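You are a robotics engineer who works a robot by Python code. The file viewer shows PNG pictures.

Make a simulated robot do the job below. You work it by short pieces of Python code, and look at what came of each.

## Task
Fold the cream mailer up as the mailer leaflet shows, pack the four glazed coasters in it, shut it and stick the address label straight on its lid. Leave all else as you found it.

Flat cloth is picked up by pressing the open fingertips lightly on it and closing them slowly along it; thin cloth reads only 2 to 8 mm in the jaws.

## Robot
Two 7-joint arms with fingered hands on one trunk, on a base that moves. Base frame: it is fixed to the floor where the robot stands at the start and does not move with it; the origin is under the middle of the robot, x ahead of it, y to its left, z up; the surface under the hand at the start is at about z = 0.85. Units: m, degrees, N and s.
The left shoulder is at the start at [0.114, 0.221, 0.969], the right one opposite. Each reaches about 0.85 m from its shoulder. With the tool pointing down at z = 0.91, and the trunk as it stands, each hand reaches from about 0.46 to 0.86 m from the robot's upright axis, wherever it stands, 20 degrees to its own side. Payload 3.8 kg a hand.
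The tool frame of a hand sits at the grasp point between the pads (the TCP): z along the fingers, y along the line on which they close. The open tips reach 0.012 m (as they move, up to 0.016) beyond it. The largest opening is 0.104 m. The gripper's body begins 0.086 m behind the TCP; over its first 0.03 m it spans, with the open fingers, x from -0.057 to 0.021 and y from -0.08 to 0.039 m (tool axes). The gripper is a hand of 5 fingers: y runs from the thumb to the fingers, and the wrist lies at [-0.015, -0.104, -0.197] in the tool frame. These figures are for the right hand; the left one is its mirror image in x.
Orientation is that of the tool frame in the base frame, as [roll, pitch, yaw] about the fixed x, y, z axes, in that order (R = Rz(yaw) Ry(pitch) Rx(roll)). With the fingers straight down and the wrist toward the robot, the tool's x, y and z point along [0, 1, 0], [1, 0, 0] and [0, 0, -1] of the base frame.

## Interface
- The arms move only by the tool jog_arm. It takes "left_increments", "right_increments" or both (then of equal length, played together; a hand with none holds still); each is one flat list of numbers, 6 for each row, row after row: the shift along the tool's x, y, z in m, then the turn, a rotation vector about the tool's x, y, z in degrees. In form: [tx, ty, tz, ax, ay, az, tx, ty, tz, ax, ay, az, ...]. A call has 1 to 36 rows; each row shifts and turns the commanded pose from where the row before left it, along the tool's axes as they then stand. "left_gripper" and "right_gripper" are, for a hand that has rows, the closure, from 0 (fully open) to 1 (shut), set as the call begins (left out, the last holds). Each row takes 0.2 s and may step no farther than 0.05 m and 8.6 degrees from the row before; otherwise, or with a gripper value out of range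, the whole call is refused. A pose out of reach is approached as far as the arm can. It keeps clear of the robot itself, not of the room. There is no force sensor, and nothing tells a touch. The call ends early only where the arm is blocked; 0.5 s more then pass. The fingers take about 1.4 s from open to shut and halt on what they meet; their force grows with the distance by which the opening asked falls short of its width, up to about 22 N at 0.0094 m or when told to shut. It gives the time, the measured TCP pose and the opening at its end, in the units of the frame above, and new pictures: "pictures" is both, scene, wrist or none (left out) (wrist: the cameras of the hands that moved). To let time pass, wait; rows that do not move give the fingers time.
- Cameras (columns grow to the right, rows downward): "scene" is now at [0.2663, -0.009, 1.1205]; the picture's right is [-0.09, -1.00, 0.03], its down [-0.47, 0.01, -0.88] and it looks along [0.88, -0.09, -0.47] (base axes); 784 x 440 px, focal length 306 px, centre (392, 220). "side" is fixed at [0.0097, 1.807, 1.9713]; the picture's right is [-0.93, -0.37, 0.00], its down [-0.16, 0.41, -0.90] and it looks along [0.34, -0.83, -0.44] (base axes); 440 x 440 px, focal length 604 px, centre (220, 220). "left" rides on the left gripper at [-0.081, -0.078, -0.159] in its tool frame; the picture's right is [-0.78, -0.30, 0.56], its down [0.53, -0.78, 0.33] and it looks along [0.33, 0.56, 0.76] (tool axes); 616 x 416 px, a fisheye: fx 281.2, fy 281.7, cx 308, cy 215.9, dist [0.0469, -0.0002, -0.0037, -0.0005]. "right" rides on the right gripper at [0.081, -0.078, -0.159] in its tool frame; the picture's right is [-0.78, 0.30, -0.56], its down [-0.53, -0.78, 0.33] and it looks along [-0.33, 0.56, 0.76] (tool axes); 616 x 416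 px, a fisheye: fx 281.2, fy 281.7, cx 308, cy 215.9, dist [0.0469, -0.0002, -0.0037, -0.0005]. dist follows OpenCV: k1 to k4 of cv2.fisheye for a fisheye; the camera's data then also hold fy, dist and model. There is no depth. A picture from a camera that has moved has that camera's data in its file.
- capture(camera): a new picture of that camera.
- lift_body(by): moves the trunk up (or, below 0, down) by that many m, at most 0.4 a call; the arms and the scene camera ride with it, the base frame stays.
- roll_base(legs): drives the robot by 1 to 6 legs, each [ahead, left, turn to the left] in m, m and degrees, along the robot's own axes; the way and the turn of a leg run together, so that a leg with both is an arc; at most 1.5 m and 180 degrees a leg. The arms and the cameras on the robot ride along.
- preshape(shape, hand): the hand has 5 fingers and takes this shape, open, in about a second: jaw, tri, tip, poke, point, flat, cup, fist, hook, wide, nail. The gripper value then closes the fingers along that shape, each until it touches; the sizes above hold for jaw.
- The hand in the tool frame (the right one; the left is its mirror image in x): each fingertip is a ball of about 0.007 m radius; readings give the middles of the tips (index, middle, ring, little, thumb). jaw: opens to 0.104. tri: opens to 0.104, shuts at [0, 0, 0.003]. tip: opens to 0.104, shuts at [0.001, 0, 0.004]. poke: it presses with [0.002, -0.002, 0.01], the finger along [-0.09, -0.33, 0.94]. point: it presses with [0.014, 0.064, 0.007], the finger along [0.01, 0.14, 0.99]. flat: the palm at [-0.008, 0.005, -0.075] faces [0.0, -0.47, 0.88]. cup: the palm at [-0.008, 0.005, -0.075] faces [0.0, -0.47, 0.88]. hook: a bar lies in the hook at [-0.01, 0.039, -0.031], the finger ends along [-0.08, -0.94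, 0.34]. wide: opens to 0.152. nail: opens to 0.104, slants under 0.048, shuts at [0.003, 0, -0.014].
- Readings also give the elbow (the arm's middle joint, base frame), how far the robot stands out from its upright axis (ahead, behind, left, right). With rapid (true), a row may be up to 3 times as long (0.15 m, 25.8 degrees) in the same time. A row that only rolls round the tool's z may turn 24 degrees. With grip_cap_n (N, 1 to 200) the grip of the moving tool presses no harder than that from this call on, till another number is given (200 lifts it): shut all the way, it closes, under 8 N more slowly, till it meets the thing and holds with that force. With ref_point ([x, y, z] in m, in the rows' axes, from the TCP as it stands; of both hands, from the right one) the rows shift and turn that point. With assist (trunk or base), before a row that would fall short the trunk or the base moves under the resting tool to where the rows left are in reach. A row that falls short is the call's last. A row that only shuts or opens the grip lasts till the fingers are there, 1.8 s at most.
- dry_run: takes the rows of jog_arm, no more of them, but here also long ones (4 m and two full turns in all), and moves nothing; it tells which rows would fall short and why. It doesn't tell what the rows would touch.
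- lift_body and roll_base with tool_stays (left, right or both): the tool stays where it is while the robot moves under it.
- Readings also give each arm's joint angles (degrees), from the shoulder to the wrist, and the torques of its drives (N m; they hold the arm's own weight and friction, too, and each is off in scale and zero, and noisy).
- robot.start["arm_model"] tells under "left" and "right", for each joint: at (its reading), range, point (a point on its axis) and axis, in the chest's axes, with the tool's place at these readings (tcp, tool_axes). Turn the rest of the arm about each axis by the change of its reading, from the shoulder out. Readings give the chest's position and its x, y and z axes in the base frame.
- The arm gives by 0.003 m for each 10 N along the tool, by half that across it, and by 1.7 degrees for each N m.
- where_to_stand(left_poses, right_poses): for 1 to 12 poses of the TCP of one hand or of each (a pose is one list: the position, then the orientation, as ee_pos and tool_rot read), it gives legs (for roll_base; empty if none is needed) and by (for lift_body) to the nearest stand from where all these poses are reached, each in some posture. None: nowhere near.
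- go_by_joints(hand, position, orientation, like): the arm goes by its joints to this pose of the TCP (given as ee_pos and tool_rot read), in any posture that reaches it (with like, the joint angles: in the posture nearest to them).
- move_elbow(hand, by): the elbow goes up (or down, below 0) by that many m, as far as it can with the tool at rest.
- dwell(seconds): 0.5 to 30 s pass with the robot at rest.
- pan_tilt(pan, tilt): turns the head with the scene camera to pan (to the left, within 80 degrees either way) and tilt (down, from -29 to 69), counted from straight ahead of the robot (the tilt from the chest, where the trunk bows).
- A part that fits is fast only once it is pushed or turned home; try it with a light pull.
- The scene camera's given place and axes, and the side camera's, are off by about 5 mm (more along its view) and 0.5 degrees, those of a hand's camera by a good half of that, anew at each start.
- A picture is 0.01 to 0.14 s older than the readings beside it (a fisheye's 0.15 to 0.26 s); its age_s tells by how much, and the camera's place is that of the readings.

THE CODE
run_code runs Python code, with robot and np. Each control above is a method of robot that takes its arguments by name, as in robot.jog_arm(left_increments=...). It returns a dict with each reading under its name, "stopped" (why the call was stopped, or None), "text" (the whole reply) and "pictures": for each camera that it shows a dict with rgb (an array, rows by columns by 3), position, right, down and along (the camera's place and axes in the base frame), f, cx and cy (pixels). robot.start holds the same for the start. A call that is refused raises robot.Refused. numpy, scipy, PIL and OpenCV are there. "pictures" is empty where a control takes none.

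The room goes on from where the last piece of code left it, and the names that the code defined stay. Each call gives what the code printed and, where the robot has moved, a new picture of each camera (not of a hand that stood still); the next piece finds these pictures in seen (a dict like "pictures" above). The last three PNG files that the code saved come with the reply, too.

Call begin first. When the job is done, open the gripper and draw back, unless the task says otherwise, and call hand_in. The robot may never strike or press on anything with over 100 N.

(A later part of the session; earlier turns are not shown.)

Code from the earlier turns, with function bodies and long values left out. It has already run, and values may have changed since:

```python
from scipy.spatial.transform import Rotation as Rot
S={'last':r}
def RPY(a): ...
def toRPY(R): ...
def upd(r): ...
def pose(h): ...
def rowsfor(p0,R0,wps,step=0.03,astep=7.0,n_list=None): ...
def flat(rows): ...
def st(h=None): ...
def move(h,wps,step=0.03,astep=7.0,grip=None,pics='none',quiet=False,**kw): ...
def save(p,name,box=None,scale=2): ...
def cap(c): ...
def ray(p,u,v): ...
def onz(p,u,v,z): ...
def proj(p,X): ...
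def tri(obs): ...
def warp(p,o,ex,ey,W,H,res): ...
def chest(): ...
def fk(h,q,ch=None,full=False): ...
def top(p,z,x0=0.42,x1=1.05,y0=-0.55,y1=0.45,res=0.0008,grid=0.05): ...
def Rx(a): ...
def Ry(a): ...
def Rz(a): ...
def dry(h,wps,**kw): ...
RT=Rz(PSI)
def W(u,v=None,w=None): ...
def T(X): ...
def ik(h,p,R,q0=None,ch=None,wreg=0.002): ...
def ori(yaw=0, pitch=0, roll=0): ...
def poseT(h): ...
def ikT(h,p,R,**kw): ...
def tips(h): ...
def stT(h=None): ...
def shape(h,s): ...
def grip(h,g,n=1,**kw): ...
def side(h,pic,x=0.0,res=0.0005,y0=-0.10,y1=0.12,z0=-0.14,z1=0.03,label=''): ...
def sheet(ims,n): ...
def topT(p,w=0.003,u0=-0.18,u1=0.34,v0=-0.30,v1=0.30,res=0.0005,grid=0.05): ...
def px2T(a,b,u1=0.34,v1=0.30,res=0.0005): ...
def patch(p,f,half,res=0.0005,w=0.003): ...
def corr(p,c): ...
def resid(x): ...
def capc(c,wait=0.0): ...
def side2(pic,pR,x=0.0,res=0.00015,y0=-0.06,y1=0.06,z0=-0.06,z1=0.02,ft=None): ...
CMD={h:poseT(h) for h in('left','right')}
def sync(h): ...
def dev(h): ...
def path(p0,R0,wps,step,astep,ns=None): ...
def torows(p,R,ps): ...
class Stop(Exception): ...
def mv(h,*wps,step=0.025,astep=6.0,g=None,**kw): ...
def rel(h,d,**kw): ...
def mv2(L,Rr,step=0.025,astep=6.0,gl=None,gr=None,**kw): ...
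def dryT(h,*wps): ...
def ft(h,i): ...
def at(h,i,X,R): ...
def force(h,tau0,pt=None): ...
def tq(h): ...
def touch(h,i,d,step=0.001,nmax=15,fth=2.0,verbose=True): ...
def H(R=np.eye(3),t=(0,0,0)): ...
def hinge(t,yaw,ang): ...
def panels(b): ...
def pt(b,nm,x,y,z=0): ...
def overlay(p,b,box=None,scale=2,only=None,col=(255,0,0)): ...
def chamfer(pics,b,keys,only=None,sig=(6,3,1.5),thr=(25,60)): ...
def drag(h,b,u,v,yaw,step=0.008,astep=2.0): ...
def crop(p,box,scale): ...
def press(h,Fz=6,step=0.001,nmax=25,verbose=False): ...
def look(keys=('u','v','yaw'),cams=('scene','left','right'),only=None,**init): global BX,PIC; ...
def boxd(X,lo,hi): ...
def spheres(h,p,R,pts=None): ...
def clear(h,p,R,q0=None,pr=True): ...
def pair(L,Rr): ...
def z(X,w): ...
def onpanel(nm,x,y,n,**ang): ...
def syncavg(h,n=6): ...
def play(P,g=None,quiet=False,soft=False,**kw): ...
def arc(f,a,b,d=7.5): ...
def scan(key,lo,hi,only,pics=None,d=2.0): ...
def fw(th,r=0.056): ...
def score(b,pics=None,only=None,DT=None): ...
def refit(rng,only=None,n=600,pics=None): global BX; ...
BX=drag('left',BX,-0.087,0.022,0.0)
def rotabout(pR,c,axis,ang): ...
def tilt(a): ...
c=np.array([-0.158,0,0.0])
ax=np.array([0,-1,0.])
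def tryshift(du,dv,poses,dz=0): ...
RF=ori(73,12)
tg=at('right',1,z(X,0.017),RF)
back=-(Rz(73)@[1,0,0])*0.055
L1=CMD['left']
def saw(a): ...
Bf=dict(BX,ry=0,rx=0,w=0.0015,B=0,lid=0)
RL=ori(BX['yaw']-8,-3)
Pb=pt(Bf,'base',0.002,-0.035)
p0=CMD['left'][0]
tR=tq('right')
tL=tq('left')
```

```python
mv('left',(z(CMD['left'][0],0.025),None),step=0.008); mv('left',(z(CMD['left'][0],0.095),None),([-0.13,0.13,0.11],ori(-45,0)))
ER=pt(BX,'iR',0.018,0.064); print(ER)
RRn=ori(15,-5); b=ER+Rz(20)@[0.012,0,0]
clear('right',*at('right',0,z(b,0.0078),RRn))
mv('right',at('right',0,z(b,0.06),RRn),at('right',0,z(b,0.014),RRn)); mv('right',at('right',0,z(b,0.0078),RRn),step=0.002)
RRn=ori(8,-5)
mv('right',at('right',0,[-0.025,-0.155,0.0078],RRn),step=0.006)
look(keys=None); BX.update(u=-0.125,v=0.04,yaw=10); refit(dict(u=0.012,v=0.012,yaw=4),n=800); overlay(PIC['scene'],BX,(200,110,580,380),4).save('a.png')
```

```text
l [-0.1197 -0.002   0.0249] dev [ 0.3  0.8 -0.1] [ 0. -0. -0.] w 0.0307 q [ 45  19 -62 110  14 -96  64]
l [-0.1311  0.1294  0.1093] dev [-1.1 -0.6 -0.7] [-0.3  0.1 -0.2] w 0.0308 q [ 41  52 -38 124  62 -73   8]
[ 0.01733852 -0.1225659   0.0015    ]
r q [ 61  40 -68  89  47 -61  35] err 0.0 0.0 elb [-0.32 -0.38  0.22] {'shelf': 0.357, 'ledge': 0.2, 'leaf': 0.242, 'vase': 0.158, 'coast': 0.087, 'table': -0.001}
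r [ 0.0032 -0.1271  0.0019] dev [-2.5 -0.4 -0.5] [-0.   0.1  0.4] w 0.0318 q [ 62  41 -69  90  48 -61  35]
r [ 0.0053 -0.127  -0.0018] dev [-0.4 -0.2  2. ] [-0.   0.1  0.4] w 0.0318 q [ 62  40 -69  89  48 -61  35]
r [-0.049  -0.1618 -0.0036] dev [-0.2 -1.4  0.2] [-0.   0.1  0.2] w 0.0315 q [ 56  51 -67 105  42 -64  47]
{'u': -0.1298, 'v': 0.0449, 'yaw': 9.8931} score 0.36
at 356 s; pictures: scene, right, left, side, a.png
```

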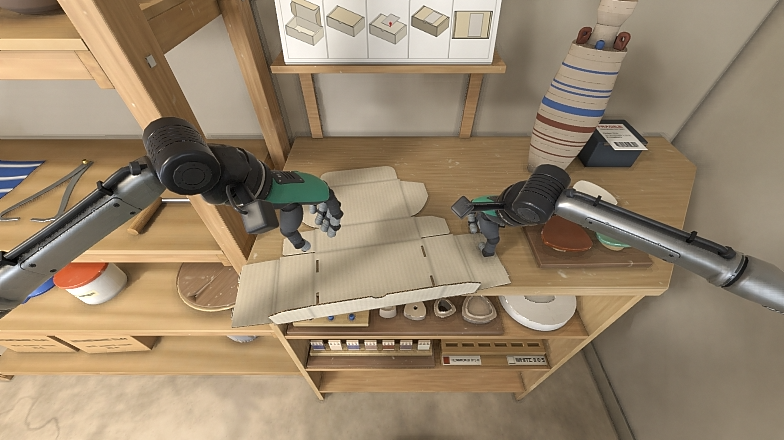

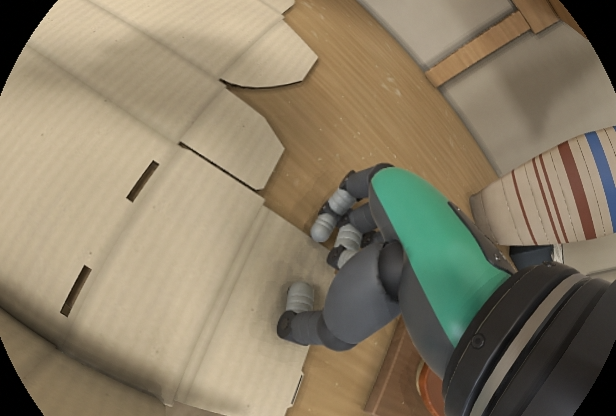

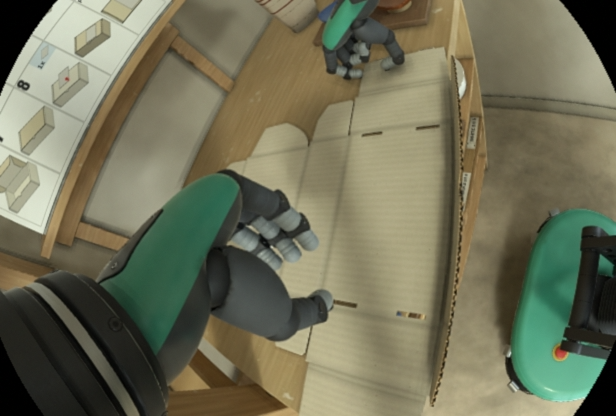

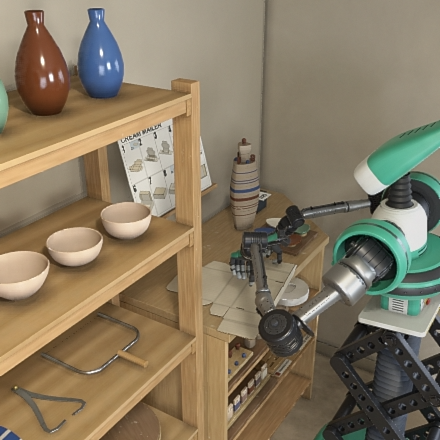

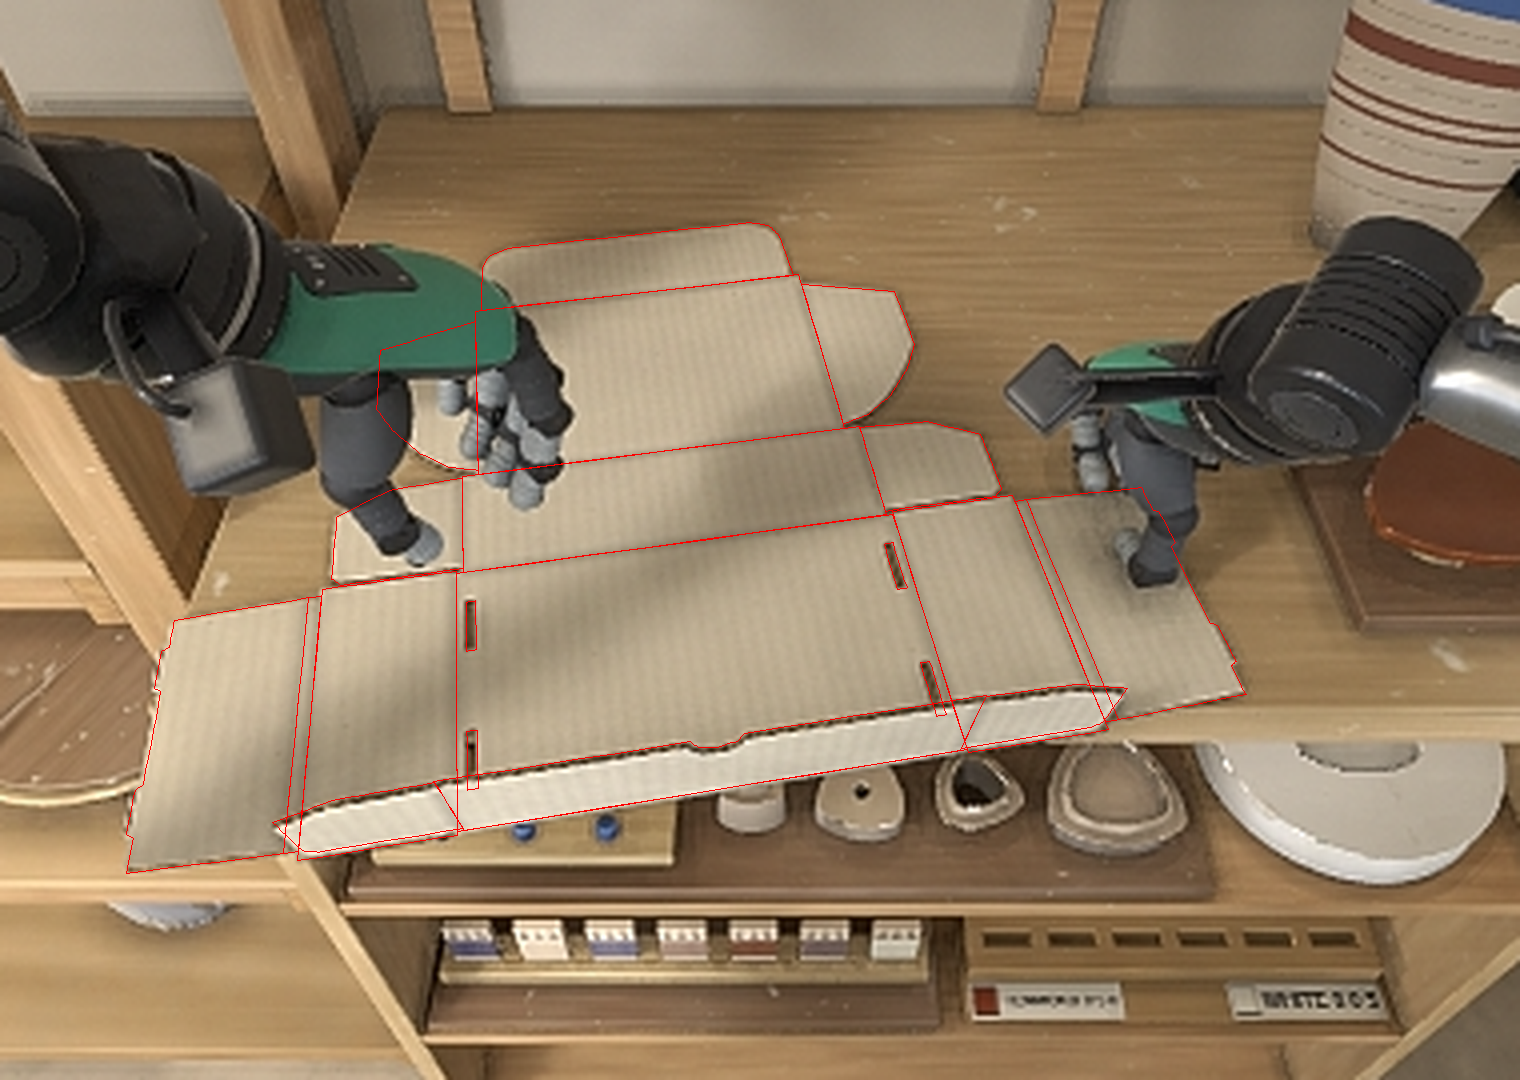

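```python
RL=ori(-50,0); Pv=pt(BX,'base',0.025,-0.005)
mv('left',(z(Pv,0.10),RL),g=1.0); mv('left',(z(Pv,0.02),RL)); tL=tq('left'); mv('left',(z(Pv,0.0115),RL),step=0.003); print(force('left',tL))
X0=tips('right')[0]; X0=CMD['right'][0]+CMD['right'][1]@ft('right',0)
def pull(a): return at('right',0,z(Pv,0.0078)+Rz(-a)@(z(X0,0)-z(Pv,0)),RRn)
mv('right',*arc(pull,0,11.5,1.5))
look(keys=None); BX.update(u=-0.131,v=0.05,yaw=-1); refit(dict(u=0.008,v=0.008,yaw=3),n=500); overlay(PIC['scene'],BX,(200,110,580,380),4).save('a.png')
```

```text
l [-0.1049  0.0445  0.1008] dev [-0.6  0.3  0.8] [ 0.2  0.2 -0.1] w 0.0 q [ 49  35 -48 113  54 -76   7]
l [-0.1031  0.046   0.0197] dev [ 1.2  1.7 -0.3] [ 0.2  0.3 -0.1] w 0.0 q [ 43  36 -52 109  49 -66   5]
l [-0.1048  0.0444  0.0154] dev [-0.5  0.2  3.9] [-0.1  0.  -0.2] w 0.0 q [ 42  36 -52 108  49 -65   4]
[ 0.4 -1.9  4.2]
r [-0.0917 -0.1728 -0.0042] dev [-1.6 -0.5 -0.4] [0.2 0.1 0.4] w 0.0315 q [ 54  58 -69 114  41 -63  52]
{'u': -0.1351, 'v': 0.0503, 'yaw': 0.0175} score 0.32
at 362 s; pictures: scene, right, left, side, a.png
```

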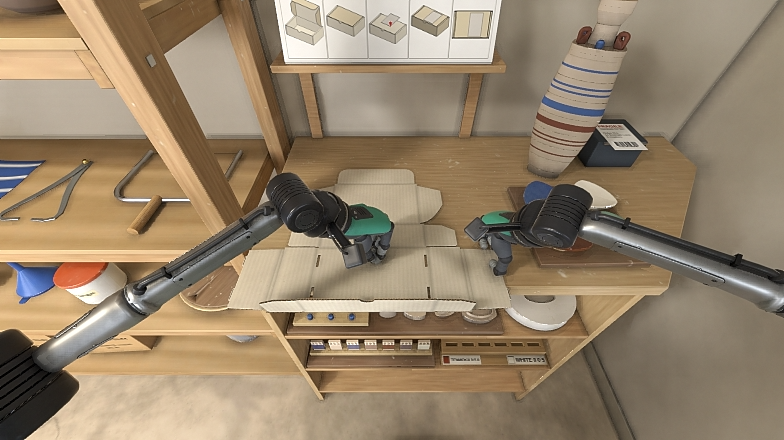

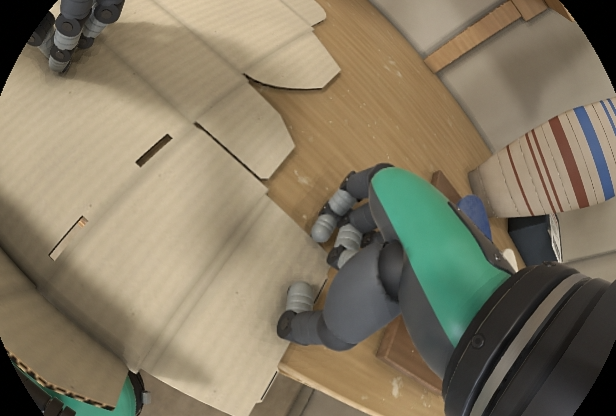

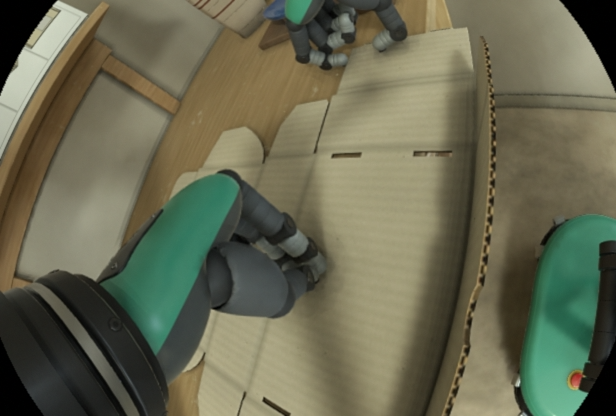

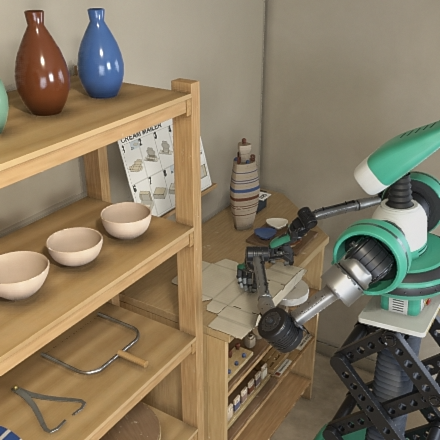

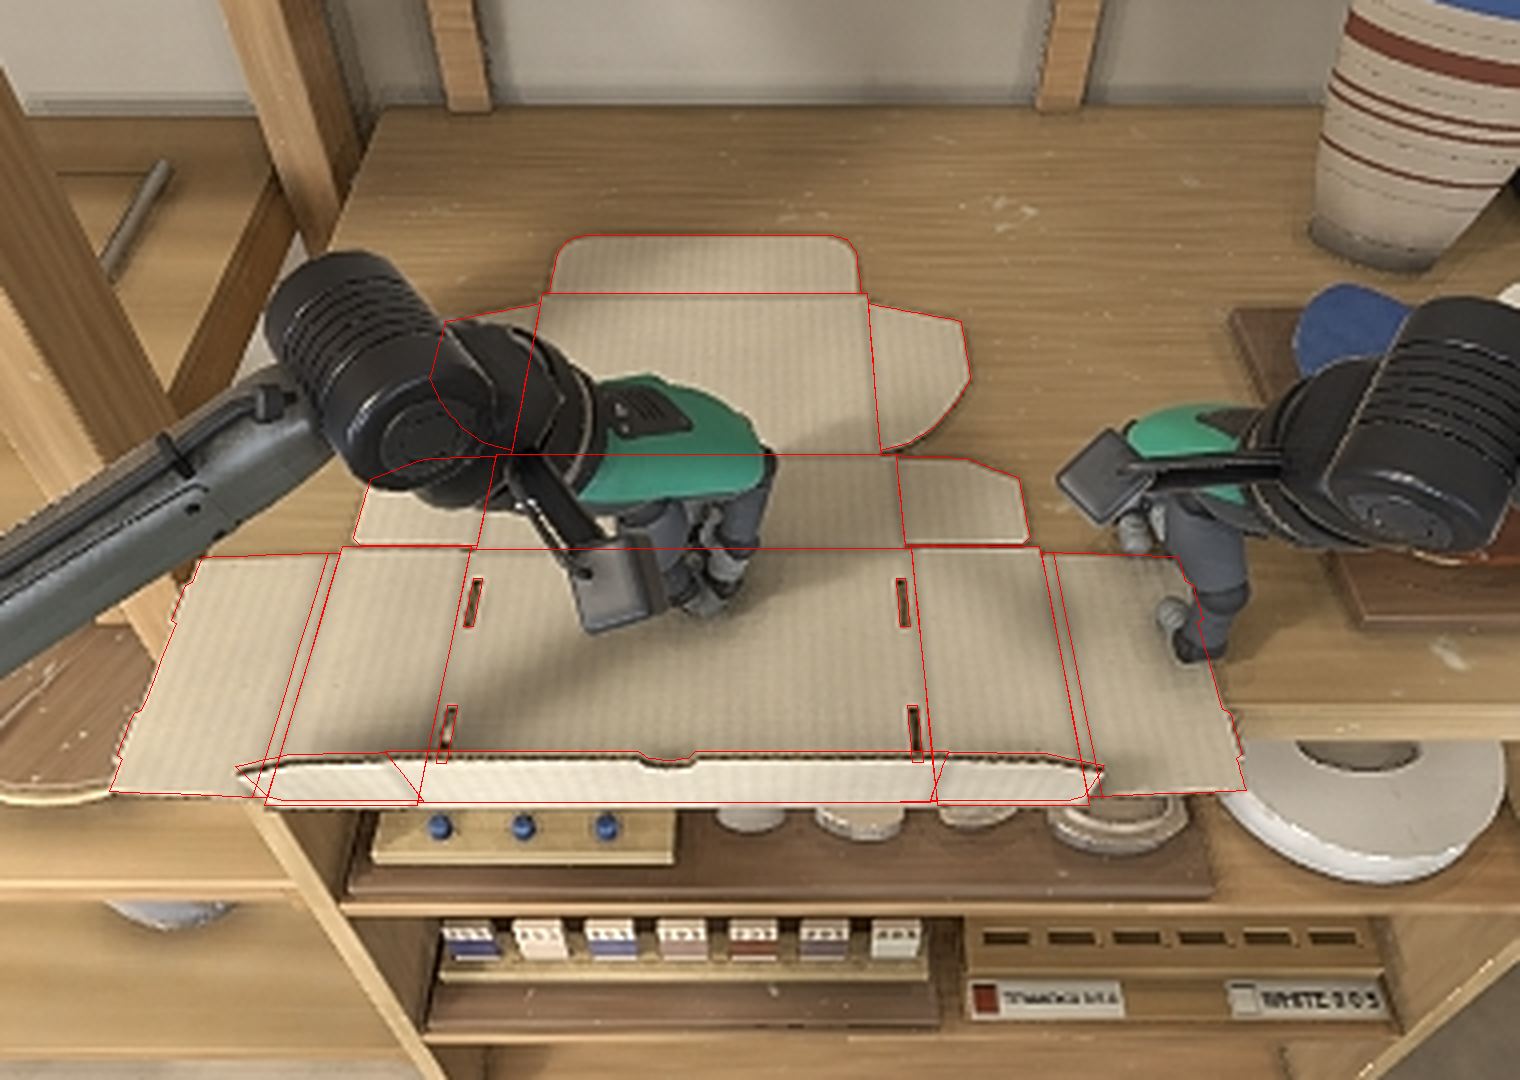

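```python
mv2([(CMD['left'][0]+[0,0,0.02],None),([-0.16,0.08,0.11],ori(-35,10))],[(CMD['right'][0]+[0.004,0,0.0],None),([-0.09,-0.18,0.11],ori(30,15))])
r=upd(robot.roll_base(legs=[[0.04,0.0,0]])); print(T([*S['robot x, y, heading'][:2],0.85]))
def syncboth(n=4):
    sync('left');sync('right');acc={'left':[],'right':[]}
    for k in range(n):
        d=np.array([0,0,0.002*(1 if k%2==0 else -1)])
        mv2([(CMD['left'][0]+d,None)],[(CMD['right'][0]+d,None)],quiet=True)
        for h in acc: p,R=poseT(h); acc[h].append(np.r_[p-CMD[h][0],Rot.from_matrix(R@CMD[h][1].T).as_rotvec()])
    for h in acc: m=np.mean(acc[h],0); CMD[h]=(CMD[h][0]+m[:3],Rot.from_rotvec(m[3:]).as_matrix()@CMD[h][1])
syncboth()
MCP=[(0.011,0.030,-0.079),(-0.009,0.035,-0.075),(-0.028,0.030,-0.079),(-0.046,0.020,-0.085)];TB=(0.0,-0.034,-0.095)
CURL=[[(-0.009,0.032,-0.031),(-0.009,0.003,-0.031),(-0.009,-0.004,-0.047)],[(-0.026,0.026,-0.035),(-0.025,0.0,-0.038),(-0.025,-0.007,-0.055)],[(-0.042,0.018,-0.046),(-0.039,-0.003,-0.047),(-0.036,-0.008,-0.062)]]
JAW={0:[[(0.008,0.046,-0.034),(0.007,0.055,-0.008),(0.006,0.059,0.003)],[(-0.01,0.06,-0.04),(-0.011,0.06,-0.012),(-0.011,0.059,0.004)],[(-0.028,0.056,-0.04),(-0.028,0.06,-0.014),(-0.028,0.06,0)],[(-0.045,0.043,-0.053),(-0.044,0.053,-0.033),(-0.043,0.057,-0.019)],[(0,-0.047,-0.053),(0,-0.061,-0.017),(0,-0.06,0.002)]],
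 0.6:[[(0.008,0.042,-0.033),(0.007,0.036,-0.007),(0.006,0.029,0.003)],[(-0.01,0.049,-0.034),(-0.011,0.039,-0.009),(-0.011,0.028,0.003)],[(-0.028,0.044,-0.036),(-0.028,0.037,-0.012),(-0.028,0.029,0)],[(-0.045,0.031,-0.047),(-0.044,0.032,-0.026),(-0.043,0.031,-0.013)],[(0,-0.045,-0.053),(0,-0.044,-0.016),(0,-0.029,0.0025)]],
 1:[[(0.008,0.019,-0.032),(0.007,0.01,-0.007),(0.006,0.007,0.004)],[(-0.01,0.03,-0.031),(-0.011,0.016,-0.008),(-0.011,0.007,0.004)],[(-0.028,0.026,-0.034),(-0.028,0.014,-0.011),(-0.027,0.008,0)],[(-0.045,0.016,-0.046),(-0.044,0.011,-0.025),(-0.042,0.01,-0.012)],[(0,-0.034,-0.05),(0,-0.018,-0.017),(0,-0.008,0.003)]]}
NAIL={0.5:[[(0.004,0.058,-0.038),(0.002,0.049,-0.016),(0.001,0.0285,-0.008)]]+CURL+[[(0,-0.044,-0.057),(0,-0.055,-0.019),(0,-0.030,-0.011)]],
 0.7:[[(0.005,0.056,-0.036),(0.003,0.042,-0.014),(0.002,0.0226,-0.014)]]+CURL+[[(0,-0.044,-0.055),(0.001,-0.047,-0.016),(0.002,-0.023,-0.0145)]],
 1:[[(0.006,0.038,-0.031),(0.005,0.019,-0.012),(0.004,0.005,-0.012)]]+CURL+[[(0,-0.046,-0.055),(0.001,-0.034,-0.02),(0.002,-0.008,-0.0145)]]}
TIP={0:[JAW[0][0]]+CURL+[JAW[0][4]],0.5:[[(0.004,0.046,-0.03),(0.001,0.042,-0.006),(0,0.0315,0.0036)]]+CURL+[[(0,-0.042,-0.05),(0,-0.043,-0.013),(0,-0.034,0.002)]],1:[[(0.006,0.019,-0.032),(0.003,0.01,-0.007),(0.002,0.006,0.004)]]+CURL+[JAW[1][4]]}
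SK={'jaw':JAW,'nail':NAIL,'tip':TIP,
 'poke':{0:[[(0.006,0.017,-0.03),(0.004,0.008,-0.006),(0.002,0.003,0.004)]]+CURL+[[(0.005,-0.045,-0.053),(0.01,-0.022,-0.022),(0.012,0.002,-0.039)]]},
 'point':{0:[[(0.012,0.055,-0.037),(0.013,0.063,-0.012),(0.013,0.0657,0)]]+CURL+[[(0.01,-0.023,-0.048),(0.016,0.008,-0.021),(0.0186,0.0326,-0.026)]]},
 'flat':{0:[[(0.011,0.07,-0.05),(0.012,0.087,-0.033),(0.012,0.095,-0.023)],[(-0.01,0.073,-0.043),(-0.011,0.091,-0.024),(-0.011,0.101,-0.014)],[(-0.03,0.066,-0.045),(-0.031,0.081,-0.025),(-0.032,0.089,-0.014)],[(-0.05,0.046,-0.055),(-0.053,0.059,-0.037),(-0.055,0.066,-0.027)],[(0.025,0.005,-0.073),(0.04,0.036,-0.055),(0.047,0.052,-0.045)]]}}
def skel(shp,g):
    D=SK[shp]; ks=sorted(D); A=np.array([D[k] for k in ks],float)
    if len(ks)==1: return A[0]
    g=np.clip(g,ks[0],ks[-1]); i=min(len(ks)-2,int(np.searchsorted(ks,g,side='right'))-1); f=(g-ks[i])/(ks[i+1]-ks[i]); return A[i]*(1-f)+A[i+1]*f
FN=['index','middle','ring','little','thumb']
def handS(h,p,R,shp,g):
    K=skel(shp,g); X=[];r=[];nm=[]
    for i in range(5):
        ch=[np.array(MCP[i] if i<4 else TB)]+list(K[i])
        for j in range(3):
            for f in(0.33,0.67,1): X.append(ch[j]+(ch[j+1]-ch[j])*f); r.append([0.0095,0.0085,0.008][j] if i<4 else [0.014,0.0095,0.0085][j]); nm.append(FN[i]+str(j))
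    for i in range(4):
        for f in(0,0.25,0.5,0.75): X.append(np.array(MCP[i])*(1-f)+np.array([-0.015+(MCP[i][0]+0.017)*0.5,-0.055,-0.125])*f); r.append(0.012+0.008*f); nm.append('palm')
    for a,rr,n in[((-0.015,-0.065,-0.14),0.036,'flange'),((-0.015,-0.085,-0.17),0.036,'wrist'),((-0.015,-0.104,-0.197),0.045,'wrist'),((0.083,-0.085,-0.168),0.024,'cam'),((0.045,-0.085,-0.165),0.01,'cam')]: X.append(np.array(a));r.append(rr);nm.append(n)
    X=np.array(X); 
    if h=='left': X[:,0]*=-1
    return np.array(p)+X@R.T,np.array(r),nm
from matplotlib.path import Path as MPath
def pdist(X,M,poly):
    L=(X-M[:3,3])@M[:3,:3]; A=np.array(poly,float); B=np.roll(A,-1,0); d=B-A
    t=np.clip(((L[:,None,:2]-A)*d).sum(-1)/(d*d).sum(-1),0,1); e=np.linalg.norm(L[:,None,:2]-A-t[...,None]*d,axis=-1).min(1)
    e[MPath(A).contains_points(L[:,:2])]=0
    return np.hypot(e,L[:,2])
def chk(b,L=None,Rr=None,thr=0.006,ikq=True,tag=''):
    out=[];HS={}
    for h,a in(('left',L),('right',Rr)):
        if a is None: continue
        (p,R),shp,g=a; X,r,nm=handS(h,p,R,shp,g); HS[h]=(X,r,nm); s=''
        if ikq:
            q,e,ea,pts=ik(h,W(p),RT@R); s=f"q{np.round(q).astype(int)}"+(f" ERR{e*1000:.0f}/{ea:.0f}" if e>0.001 or ea>1 else '')
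            el,wr=T(pts[3]),T(pts[5]); X=np.r_[X,[el]+[el+(wr-el)*f for f in(0.25,0.45,0.65,0.85)]]; r=np.r_[r,0.06,0.035,0.035,0.03,0.03]; nm=nm+['elbow']+['arm']*4
        D={k:pdist(X,*v)-r for k,v in panels(b).items() if not k.startswith('slot')}
        D.update(shelf=boxd(X,[-0.065,0.318,-1],[1,2,2])-r-0.015,ledge=boxd(X,[0.225,-0.225,0.19],[1,0.27,0.235])-r-0.01,vase=np.hypot(X[:,0]-0.176,X[:,1]+0.37)-0.075-r-0.01,coast=boxd(X,[-0.115,-0.48,0],[0.11,-0.262,0.04])-r-0.005,table=boxd(X,[-0.158,-0.8,-1],[0.33,0.287,0])-r)
        out.append(h[0].upper()+' '+s+' '+', '.join(f"{k}:{nm[int(v.argmin())]} {v.min()*1000:.0f}" for k,v in D.items() if v.min()<thr))
    if len(HS)==2:
        (X,r,nm),(Y,r2,nm2)=HS['left'],HS['right']; D=np.linalg.norm(X[:,None]-Y,axis=-1)-r[:,None]-r2; i,j=np.unravel_index(D.argmin(),D.shape); out.append(f"hh {nm[i]}-{nm2[j]} {D.min()*1000:.0f}")
    print(tag,' | '.join(out))
def tipat(h,shp,g,i,X,R):
    t=skel(shp,g)[i][2].copy()
    if h=='left': t[0]*=-1
    return (np.array(X,float)-R@t,R)
look(keys=None); refit(dict(u=0.003,v=0.003,yaw=1,F=4),n=200)
def lidstate(B):
    e=min(B,39)/39; return dict(BX,B=B,lid=24*e,dR=12*e)
RR0=ori(68,45)
def lift(B):
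    b=lidstate(B); X=pt(b,'dR',0.026,0.082,-0.0095); phi=max(0,B+b['lid']-35)
    if X[2]<0.018: X[2]=0.018
    return tipat('right','nail',0.5,4,X,Rz(BX['yaw'])@Ry(-phi)@RR0)
HOLD=(pt(BX,'base',0.012,-0.015,0.013),ori(BX['yaw']-85,0))
for B in(5,20,40,60,75,85): chk(lidstate(B),(HOLD,'jaw',0.25),(lift(B),'nail',0.5),tag=B)
SAW=tipat('left','jaw',0.25,4,pt(BX,'base',-0.046,0.0,0.005),ori(-35,15))
chk(dict(BX,ry=-11,w=0.006,B=-1.5,lid=-2),(SAW,'jaw',0.25),(lift(0),'nail',0.5),tag='saw')
```

```text
l [-0.1619  0.0795  0.1095] dev [-1.9 -0.5 -0.5] [ 0.1  0.  -0.2] w 0.0 q [ 33  50 -41 137  38 -70  30]
r [-0.0892 -0.1789  0.1093] dev [ 0.8  1.1 -0.7] [-0.1 -0.  -0.1] w 0.0309 q [ 55  78 -62 127  53 -38  30]
[-0.52909037  0.00976043  0.        ]
Traceback (most recent call last):
  File "code50", line 42, in <module>
    from matplotlib.path import Path as MPath
ModuleNotFoundError: No module named 'matplotlib'
at 369 s; pictures: scene, right, left, side
```

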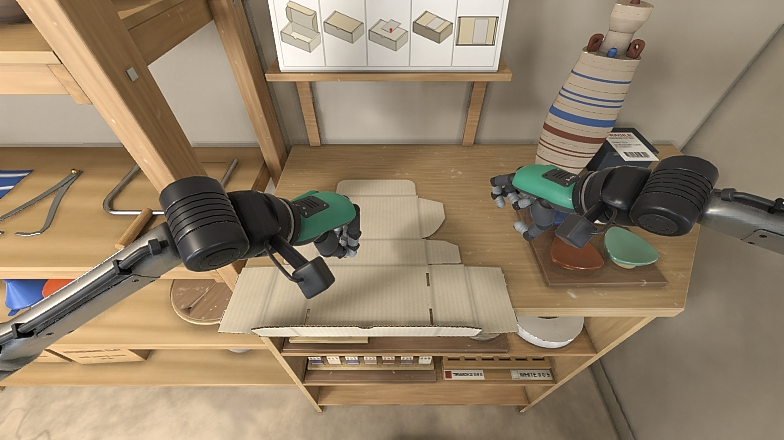

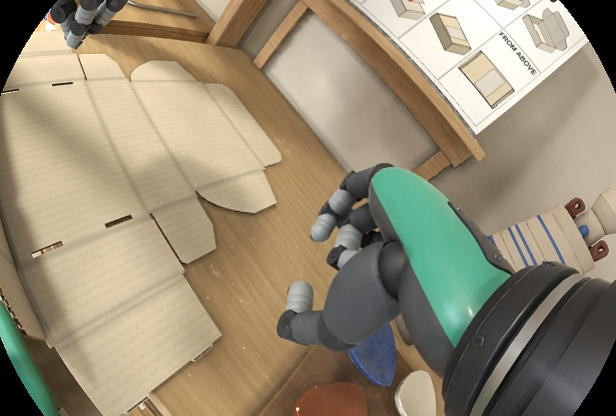

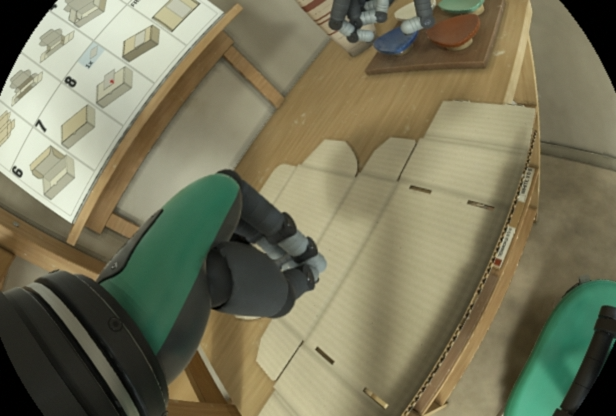

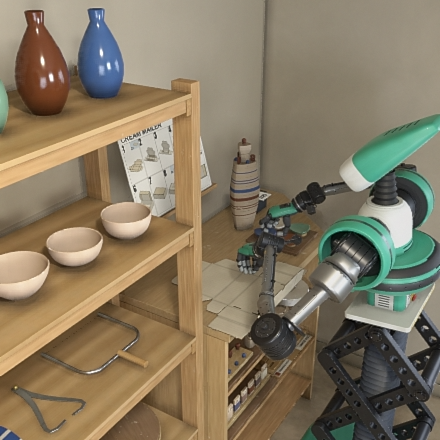

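```python
def inpoly(P,A):
    B=np.roll(A,-1,0); y=P[:,None,1]; x=P[:,None,0]
    c=((A[:,1]>y)!=(B[:,1]>y))&(x<(B[:,0]-A[:,0])*(y-A[:,1])/(B[:,1]-A[:,1]+1e-12)+A[:,0]); return c.sum(1)%2==1
def pdist(X,M,poly):
    L=(X-M[:3,3])@M[:3,:3]; A=np.array(poly,float); B=np.roll(A,-1,0); d=B-A
    t=np.clip(((L[:,None,:2]-A)*d).sum(-1)/(d*d).sum(-1),0,1); e=np.linalg.norm(L[:,None,:2]-A-t[...,None]*d,axis=-1).min(1)
    e[inpoly(L[:,:2],A)]=0
    return np.hypot(e,L[:,2])
def chk(b,L=None,Rr=None,thr=0.006,ikq=True,tag=''):
    out=[];HS={}
    for h,a in(('left',L),('right',Rr)):
        if a is None: continue
        (p,R),shp,g=a; X,r,nm=handS(h,p,R,shp,g); HS[h]=(X,r,nm); s=''
        if ikq:
            q,e,ea,pts=ik(h,W(p),RT@R); s=f"q{np.round(q).astype(int)}"+(f" ERR{e*1000:.0f}/{ea:.0f}" if e>0.001 or ea>1 else '')
            el,wr=T(pts[3]),T(pts[5]); X=np.r_[X,[el]+[el+(wr-el)*f for f in(0.25,0.45,0.65,0.85)]]; r=np.r_[r,0.06,0.035,0.035,0.03,0.03]; nm=nm+['elbow']+['arm']*4
        D={k:pdist(X,*v)-r for k,v in panels(b).items() if not k.startswith('slot')}
        D.update(shelf=boxd(X,[-0.065,0.318,-1],[1,2,2])-r-0.015,ledge=boxd(X,[0.225,-0.225,0.19],[1,0.27,0.235])-r-0.01,vase=np.hypot(X[:,0]-0.176,X[:,1]+0.37)-0.075-r-0.01,coast=boxd(X,[-0.115,-0.48,0],[0.11,-0.262,0.04])-r-0.005,table=boxd(X,[-0.158,-0.8,-1],[0.33,0.287,0])-r)
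        out.append(h[0].upper()+' '+s+' '+', '.join(f"{k}:{nm[int(v.argmin())]} {v.min()*1000:.0f}" for k,v in D.items() if v.min()<thr))
    if len(HS)==2:
        (X,r,nm),(Y,r2,nm2)=HS['left'],HS['right']; D=np.linalg.norm(X[:,None]-Y,axis=-1)-r[:,None]-r2; i,j=np.unravel_index(D.argmin(),D.shape); out.append(f"hh {nm[i]}-{nm2[j]} {D.min()*1000:.0f}")
    print(tag,' | '.join(out))
def tipat(h,shp,g,i,X,R):
    t=skel(shp,g)[i][2].copy()
    if h=='left': t[0]*=-1
    return (np.array(X,float)-R@t,R)
look(keys=None); refit(dict(u=0.003,v=0.003,yaw=1,F=4),n=200)
def lidstate(B):
    e=min(B,39)/39; return dict(BX,B=B,lid=24*e,dR=12*e)
RR0=ori(68,45)
def lift(B):
    b=lidstate(B); X=pt(b,'dR',0.026,0.082,-0.0095); phi=max(0,B+b['lid']-35)
    if X[2]<0.018: X[2]=0.018
    return tipat('right','nail',0.5,4,X,Rz(BX['yaw'])@Ry(-phi)@RR0)
HOLD=(pt(BX,'base',0.012,-0.015,0.013),ori(BX['yaw']-85,0))
for B in(7,20,40,60,75,85): chk(lidstate(B),(HOLD,'jaw',0.25),(lift(B),'nail',0.5),tag=B)
SAW=tipat('left','jaw',0.25,4,pt(BX,'base',-0.046,0.0,0.005),ori(-35,15))
chk(dict(BX,ry=-10,w=0.0055,B=-1.5,lid=-2),(SAW,'jaw',0.25),(lift(0),'nail',0.5),tag='saw')
```

```text
{'u': -0.1363, 'v': 0.0512, 'yaw': 0.3067, 'F': 80.028} score 0.41
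7 L q[ 39  35 -48 109  69 -73 -34] base:middle2 1, table:middle2 3 | R q[  74   34 -100   56   14   45   58] dR:thumb1 -2, table:thumb1 -4 | hh middle0-cam 141
20 L q[ 39  35 -48 109  69 -73 -34] base:middle2 1, table:middle2 3 | R q[  79   40 -101   69   14   39   61] dR:thumb1 -2 | hh little1-thumb2 139
40 L q[ 39  35 -48 109  69 -73 -34] base:middle2 1, table:middle2 3 | R q[ 65  55 -83  93  16  33  26] dR:thumb1 -1 | hh palm-index2 98
60 L q[ 39  35 -48 109  69 -73 -34] base:middle2 1, table:middle2 3 | R q[ 50  60 -71 105  18  35   1] dR:thumb1 -1 | hh palm-index2 77
75 L q[ 39  35 -48 109  69 -73 -34] base:middle2 1, lid:wrist 4, tuck:wrist -4, table:middle2 3 | R q[ 41  63 -65 110  18  41 -18] dR:thumb1 -1 | hh palm-index2 72
85 L q[ 39  35 -48 109  69 -73 -34] base:middle2 1, B:little1 3, lid:wrist -25, dL:wrist -9, tuck:wrist -41, table:middle2 3 | R q[ 35  64 -64 112  17  46 -31] dR:thumb1 -1 | hh palm-index2 65
saw L q[ 20  42 -52 132  11 -58  35] base:thumb2 0 | R q[  74   34 -100   56   14   45   58] dR:thumb1 -2, table:thumb1 -4 | hh index1-cam 158
at 370 s; pictures: scene, side
```

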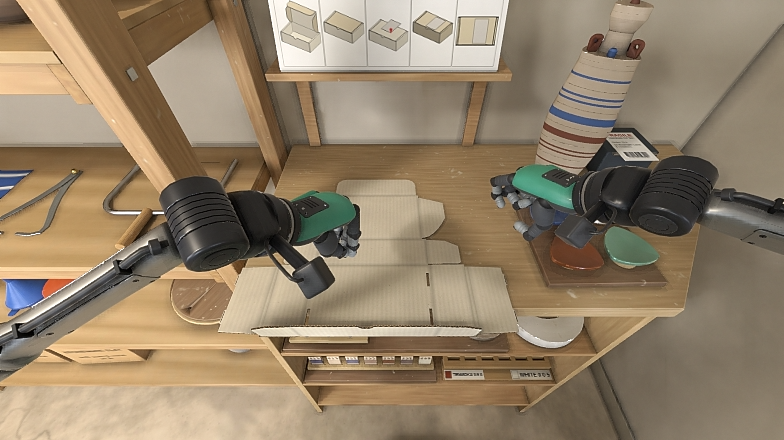

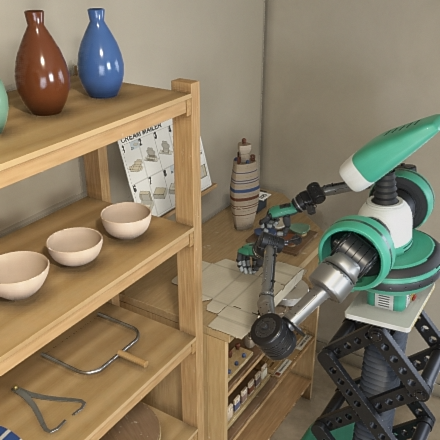

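```python
RR0=ori(66,42)
def lift(B):
    b=lidstate(B); X=pt(b,'dR',0.026,0.082,-0.0095); phi=max(0,B+b['lid']-35)
    if X[2]<0.0225: X[2]=0.0225
    return tipat('right','nail',0.5,4,X,Rz(BX['yaw'])@Ry(-phi)@RR0)
HOLD=(pt(BX,'base',0.004,-0.015,0.013),ori(BX['yaw']-55,0))
for B in(8,60,75): chk(lidstate(B),(HOLD,'jaw',0.5),(lift(B),'nail',0.5),tag=B)
RS=ori(-40,15)
def sawp(h): return tipat('left','jaw',0.25,4,pt(BX,'base',-0.046,0.0,h),RS)
grip('left',0.25); grip('right',0.5)
out=-(Rz(66)@[1,0,0])*0.05
l0=lift(0)
dryT('right',(l0[0]+out+[0,0,0.04],l0[1]),(l0[0]+out,l0[1]),l0,*arc(lift,8,72,16))
chk(BX,(sawp(0.07),'jaw',0.25),((l0[0]+out+[0,0,0.01],l0[1]),'nail',0.5))
mv('left',sawp(0.075),sawp(0.02)); mv('left',sawp(0.0035),step=0.002)
look(keys=None); BF=dict(BX); BX.update(ry=-11,w=0.006,B=-1.5,lid=-2); refit(dict(u=0.003,v=0.003,yaw=1,ry=5,w=0.003,rx=1),n=500); print(onpanel('dR',0.054,0.082,0),onpanel('lid',0.1,-0.08,0),tips('left')[4]); overlay(PIC['right'],BX).save('a.png')
```

```text
8 L q[ 36  40 -53 121  46 -66   7] base:middle2 2, table:middle2 3 | R q[  76   35 -102   61   14   39   60] dR:thumb1 -4, table:thumb1 2 | hh middle0-cam 150
60 L q[ 36  40 -53 121  46 -66   7] base:middle2 2, table:middle2 3 | R q[ 48  61 -68 107  20  31  -2] dR:thumb1 -2 | hh palm-index2 93
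75 L q[ 36  40 -53 121  46 -66   7] base:middle2 2, table:middle2 3 | R q[ 37  63 -62 112  21  37 -22] dR:thumb1 -2 | hh palm-index1 77
every row is in reach
 L q[ 29  43 -49 138  25 -65  31]  | R q[  77   44 -101   68   12   41   61]  | hh middle1-palm 169
l [-0.1449  0.0207  0.0369] dev [ 2.9 -1.4  1.1] [-0.1 -0.2  0.2] w 0.0791 q [ 24  44 -52 133  18 -57  30]
l [-0.1476  0.0243  0.0196] dev [0.3 2.3 0.3] [0.2 0.2 0.2] w 0.0744 q [ 22  44 -52 132  17 -55  30]
{'u': -0.1386, 'v': 0.0497, 'yaw': 0.3121, 'ry': -15.6753, 'w': 0.0064, 'rx': 0.0435} score 0.42
[ 0.06799868 -0.10067176  0.0571138 ] [ 0.0851894  -0.02907625  0.06096232] [-0.18120654  0.0519522   0.00452614]
at 377 s; pictures: scene, right, left, side, a.png
```

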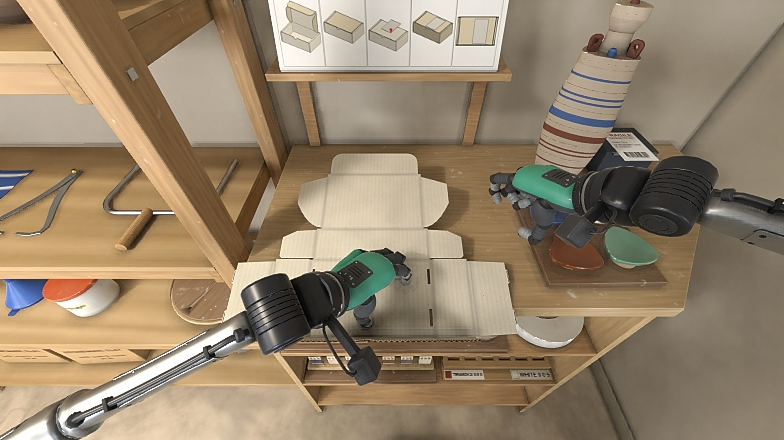

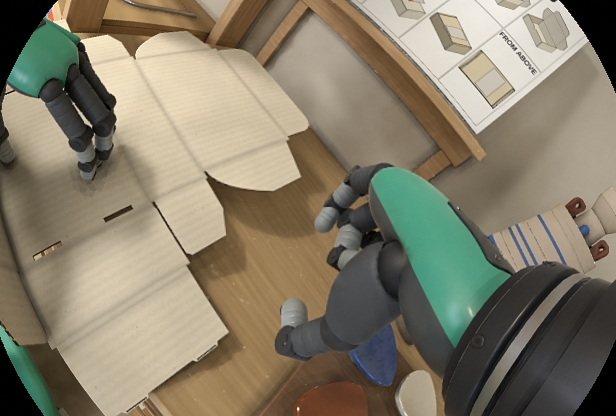

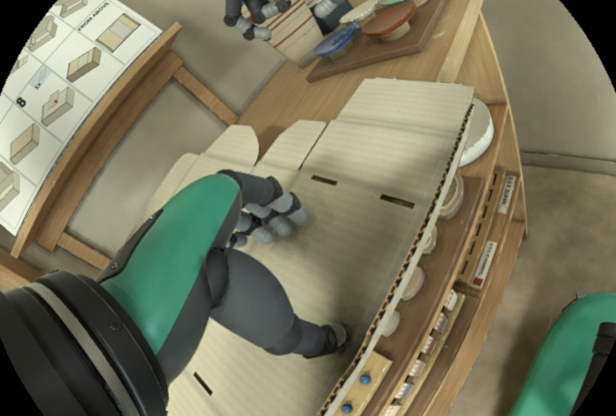

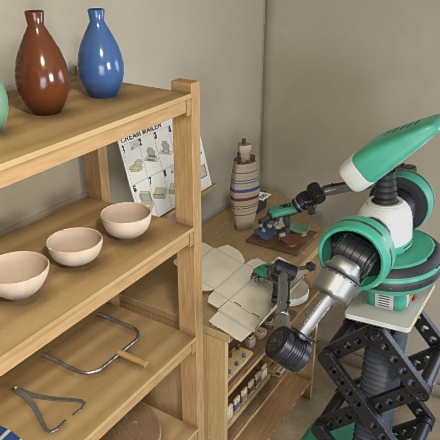

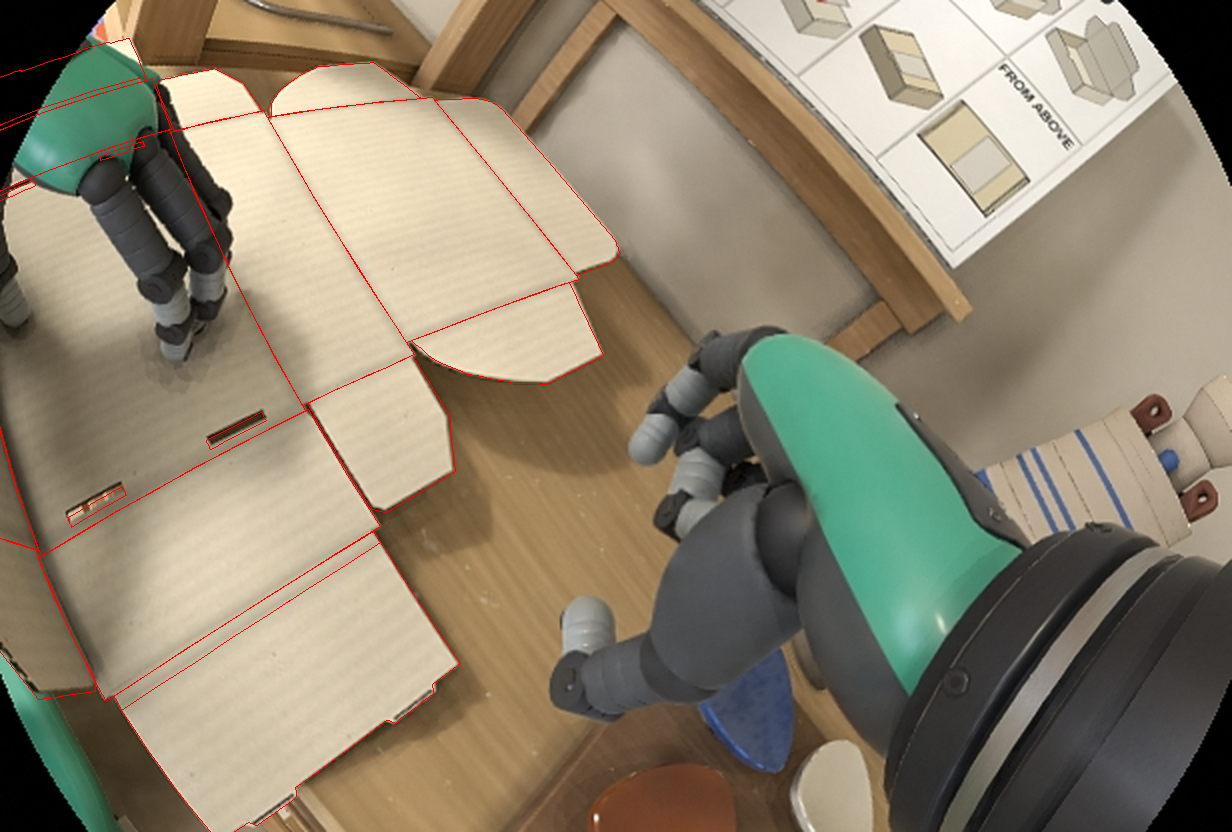

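```python
mv('left',sawp(0.0053),step=0.001)
BF=dict(BX,ry=0,rx=0,w=0.0015,B=0,lid=0,u=BX['u']+0.001)
def lidstate(B):
    e=min(B,39)/39; return dict(BF,B=B,lid=24*e,dR=12*e)
l0=lift(0); out=-(Rz(66)@[1,0,0])*0.085
chk(BX,None,((l0[0]+out+[0,0,0.02],l0[1]),'nail',0.5))
look(keys=None); BX.update(ry=-11,w=0.005); refit(dict(u=0.003,v=0.003,yaw=1,ry=4,w=0.003,rx=1),n=400); print(onpanel('dR',0.054,0.082,0))
for d in (0.085,0.06,0.04,0.02,0): chk(BX,None,((l0[0]-(Rz(66)@[1,0,0])*d+[0,0,0.0],l0[1]),'nail',0.5),thr=0.01,tag=d)
```

```text
l [-0.1497  0.0212  0.0185] dev [0.2 0.6 5.1] [ 0.3 -0.1  0.1] w 0.0743 q [ 22  44 -53 132  16 -55  30]
 R q[  76   51 -100   73    9   42   62] 
{'u': -0.1374, 'v': 0.0506, 'yaw': 0.1555, 'ry': -17.9838, 'w': 0.0072, 'rx': -0.0468} score 0.39
[ 0.06650347 -0.10035255  0.06638842]
0.085 R q[  74   49 -100   70   10   43   60] dR:index2 -3, table:thumb1 2
0.06 R q[  75   45 -101   68   11   42   60] dR:index2 -7, table:thumb1 2
0.04 R q[  75   42 -101   66   13   41   60] lid:index1 6, dR:ring1 -6, table:thumb1 2
0.02 R q[  76   39 -102   64   14   40   60] lid:index2 -7, dR:middle1 -7, table:thumb1 2
0 R q[  76   36 -102   61   14   39   60] lid:index2 -7, dR:middle1 -8, tuck:ring0 8, table:thumb1 2
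at 379 s; pictures: scene, side
```

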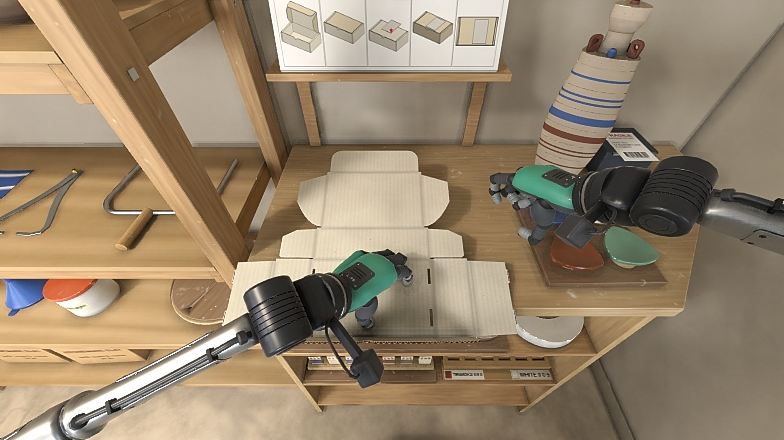

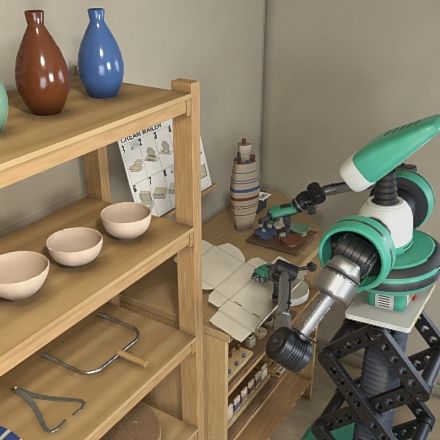

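```python
def sawp(h): return tipat('left','jaw',0.25,4,pt(BF,'base',-0.045,0.0,h),RS)
print(CMD['left'][0],sawp(0.0053)[0])
mv('left',sawp(0.0056),step=0.0015)
look(keys=None); BX.update(ry=-11,w=0.005); refit(dict(u=0.003,v=0.003,yaw=1,ry=5,w=0.003,rx=1),n=400); print(onpanel('dR',0.054,0.082,0))
for d in (0.1,0.06,0.04,0.02,0): chk(BX,None,((l0[0]-(Rz(66)@[1,0,0])*d+[0,0,0.0],l0[1]),'nail',0.5),thr=0.01,tag=d)
```

```text
[-0.14991936  0.02058097  0.0133935 ] [-0.14819823  0.02058893  0.02111915]
l [-0.1479  0.0194  0.022 ] dev [ 0.3 -1.2  0.6] [0.2 0.2 0.2] w 0.0761 q [ 22  43 -52 132  16 -56  30]
{'u': -0.138, 'v': 0.0496, 'yaw': 0.4755, 'ry': -11.0837, 'w': 0.0065, 'rx': 0.0446} score 0.42
[ 0.07242648 -0.10015361  0.0405752 ]
0.1 R q[ 73  51 -99  71   9  45  60] table:thumb1 2
0.06 R q[  75   45 -101   68   11   42   60] table:thumb1 2
0.04 R q[  75   42 -101   66   12   41   60] dR:thumb2 10, table:thumb1 2
0.02 R q[  76   39 -102   64   14   40   60] lid:index2 9, dR:thumb2 9, table:thumb1 2
0 R q[  76   36 -102   61   14   39   60] lid:index2 8, dR:thumb1 -4, table:thumb1 2
at 381 s; pictures: scene, left, side
```

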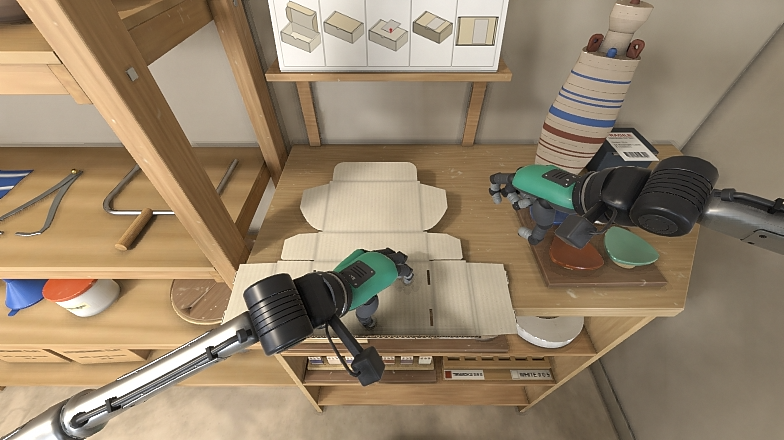

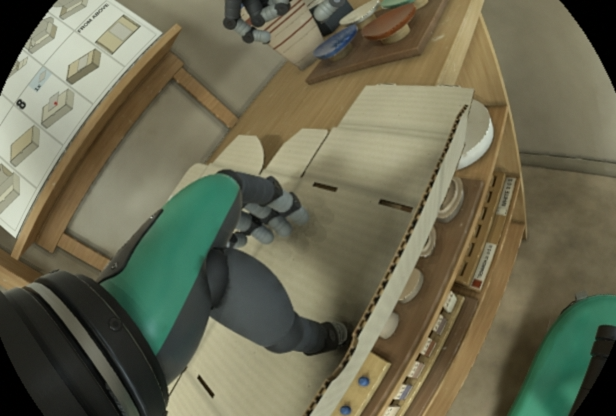

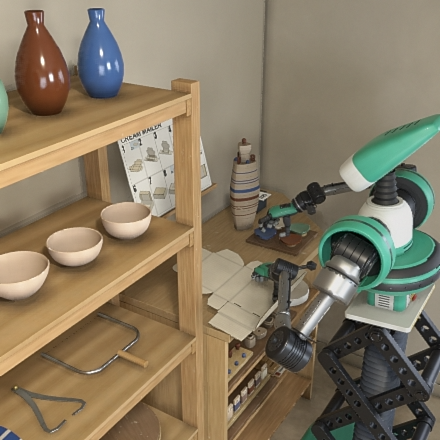

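```python
def lift(B):
    b=lidstate(B); X=pt(b,'dR',0.034,0.082,-0.0095); phi=max(0,B+b['lid']-35)
    if X[2]<0.0235: X[2]=0.0235
    return tipat('right','nail',0.5,4,X,Rz(BF['yaw'])@Ry(-phi)@RR0)
l0=lift(0); o=-(Rz(66)@[1,0,0])
mv('right',(l0[0]+o*0.045+[0,0,0.07],l0[1]),(l0[0]+o*0.04+[0,0,0.015],l0[1]))
mv('right',(l0[0]+o*0.035,l0[1]),l0,step=0.008); print(tips('right')[[0,4]])
look(keys=None); overlay(PIC['right'],BX).save('a.png')
```

```text
r [ 0.071  -0.0906  0.0495] dev [ 0.2 -0.5 -0.9] [ 0.2  0.1 -0. ] w 0.0522 q [ 45  37 -44  68 132 -48 -88]
r [ 0.0863 -0.0541  0.0373] dev [-0.7 -0.6  1.9] [ 0.1 -0.  -0.2] w 0.0522 q [ 47  30 -46  62 129 -47 -89]
[[ 0.09356399 -0.03800715  0.06763139]
 [ 0.07209057 -0.08350274  0.02380431]]
at 386 s; pictures: scene, right, side, a.png
```

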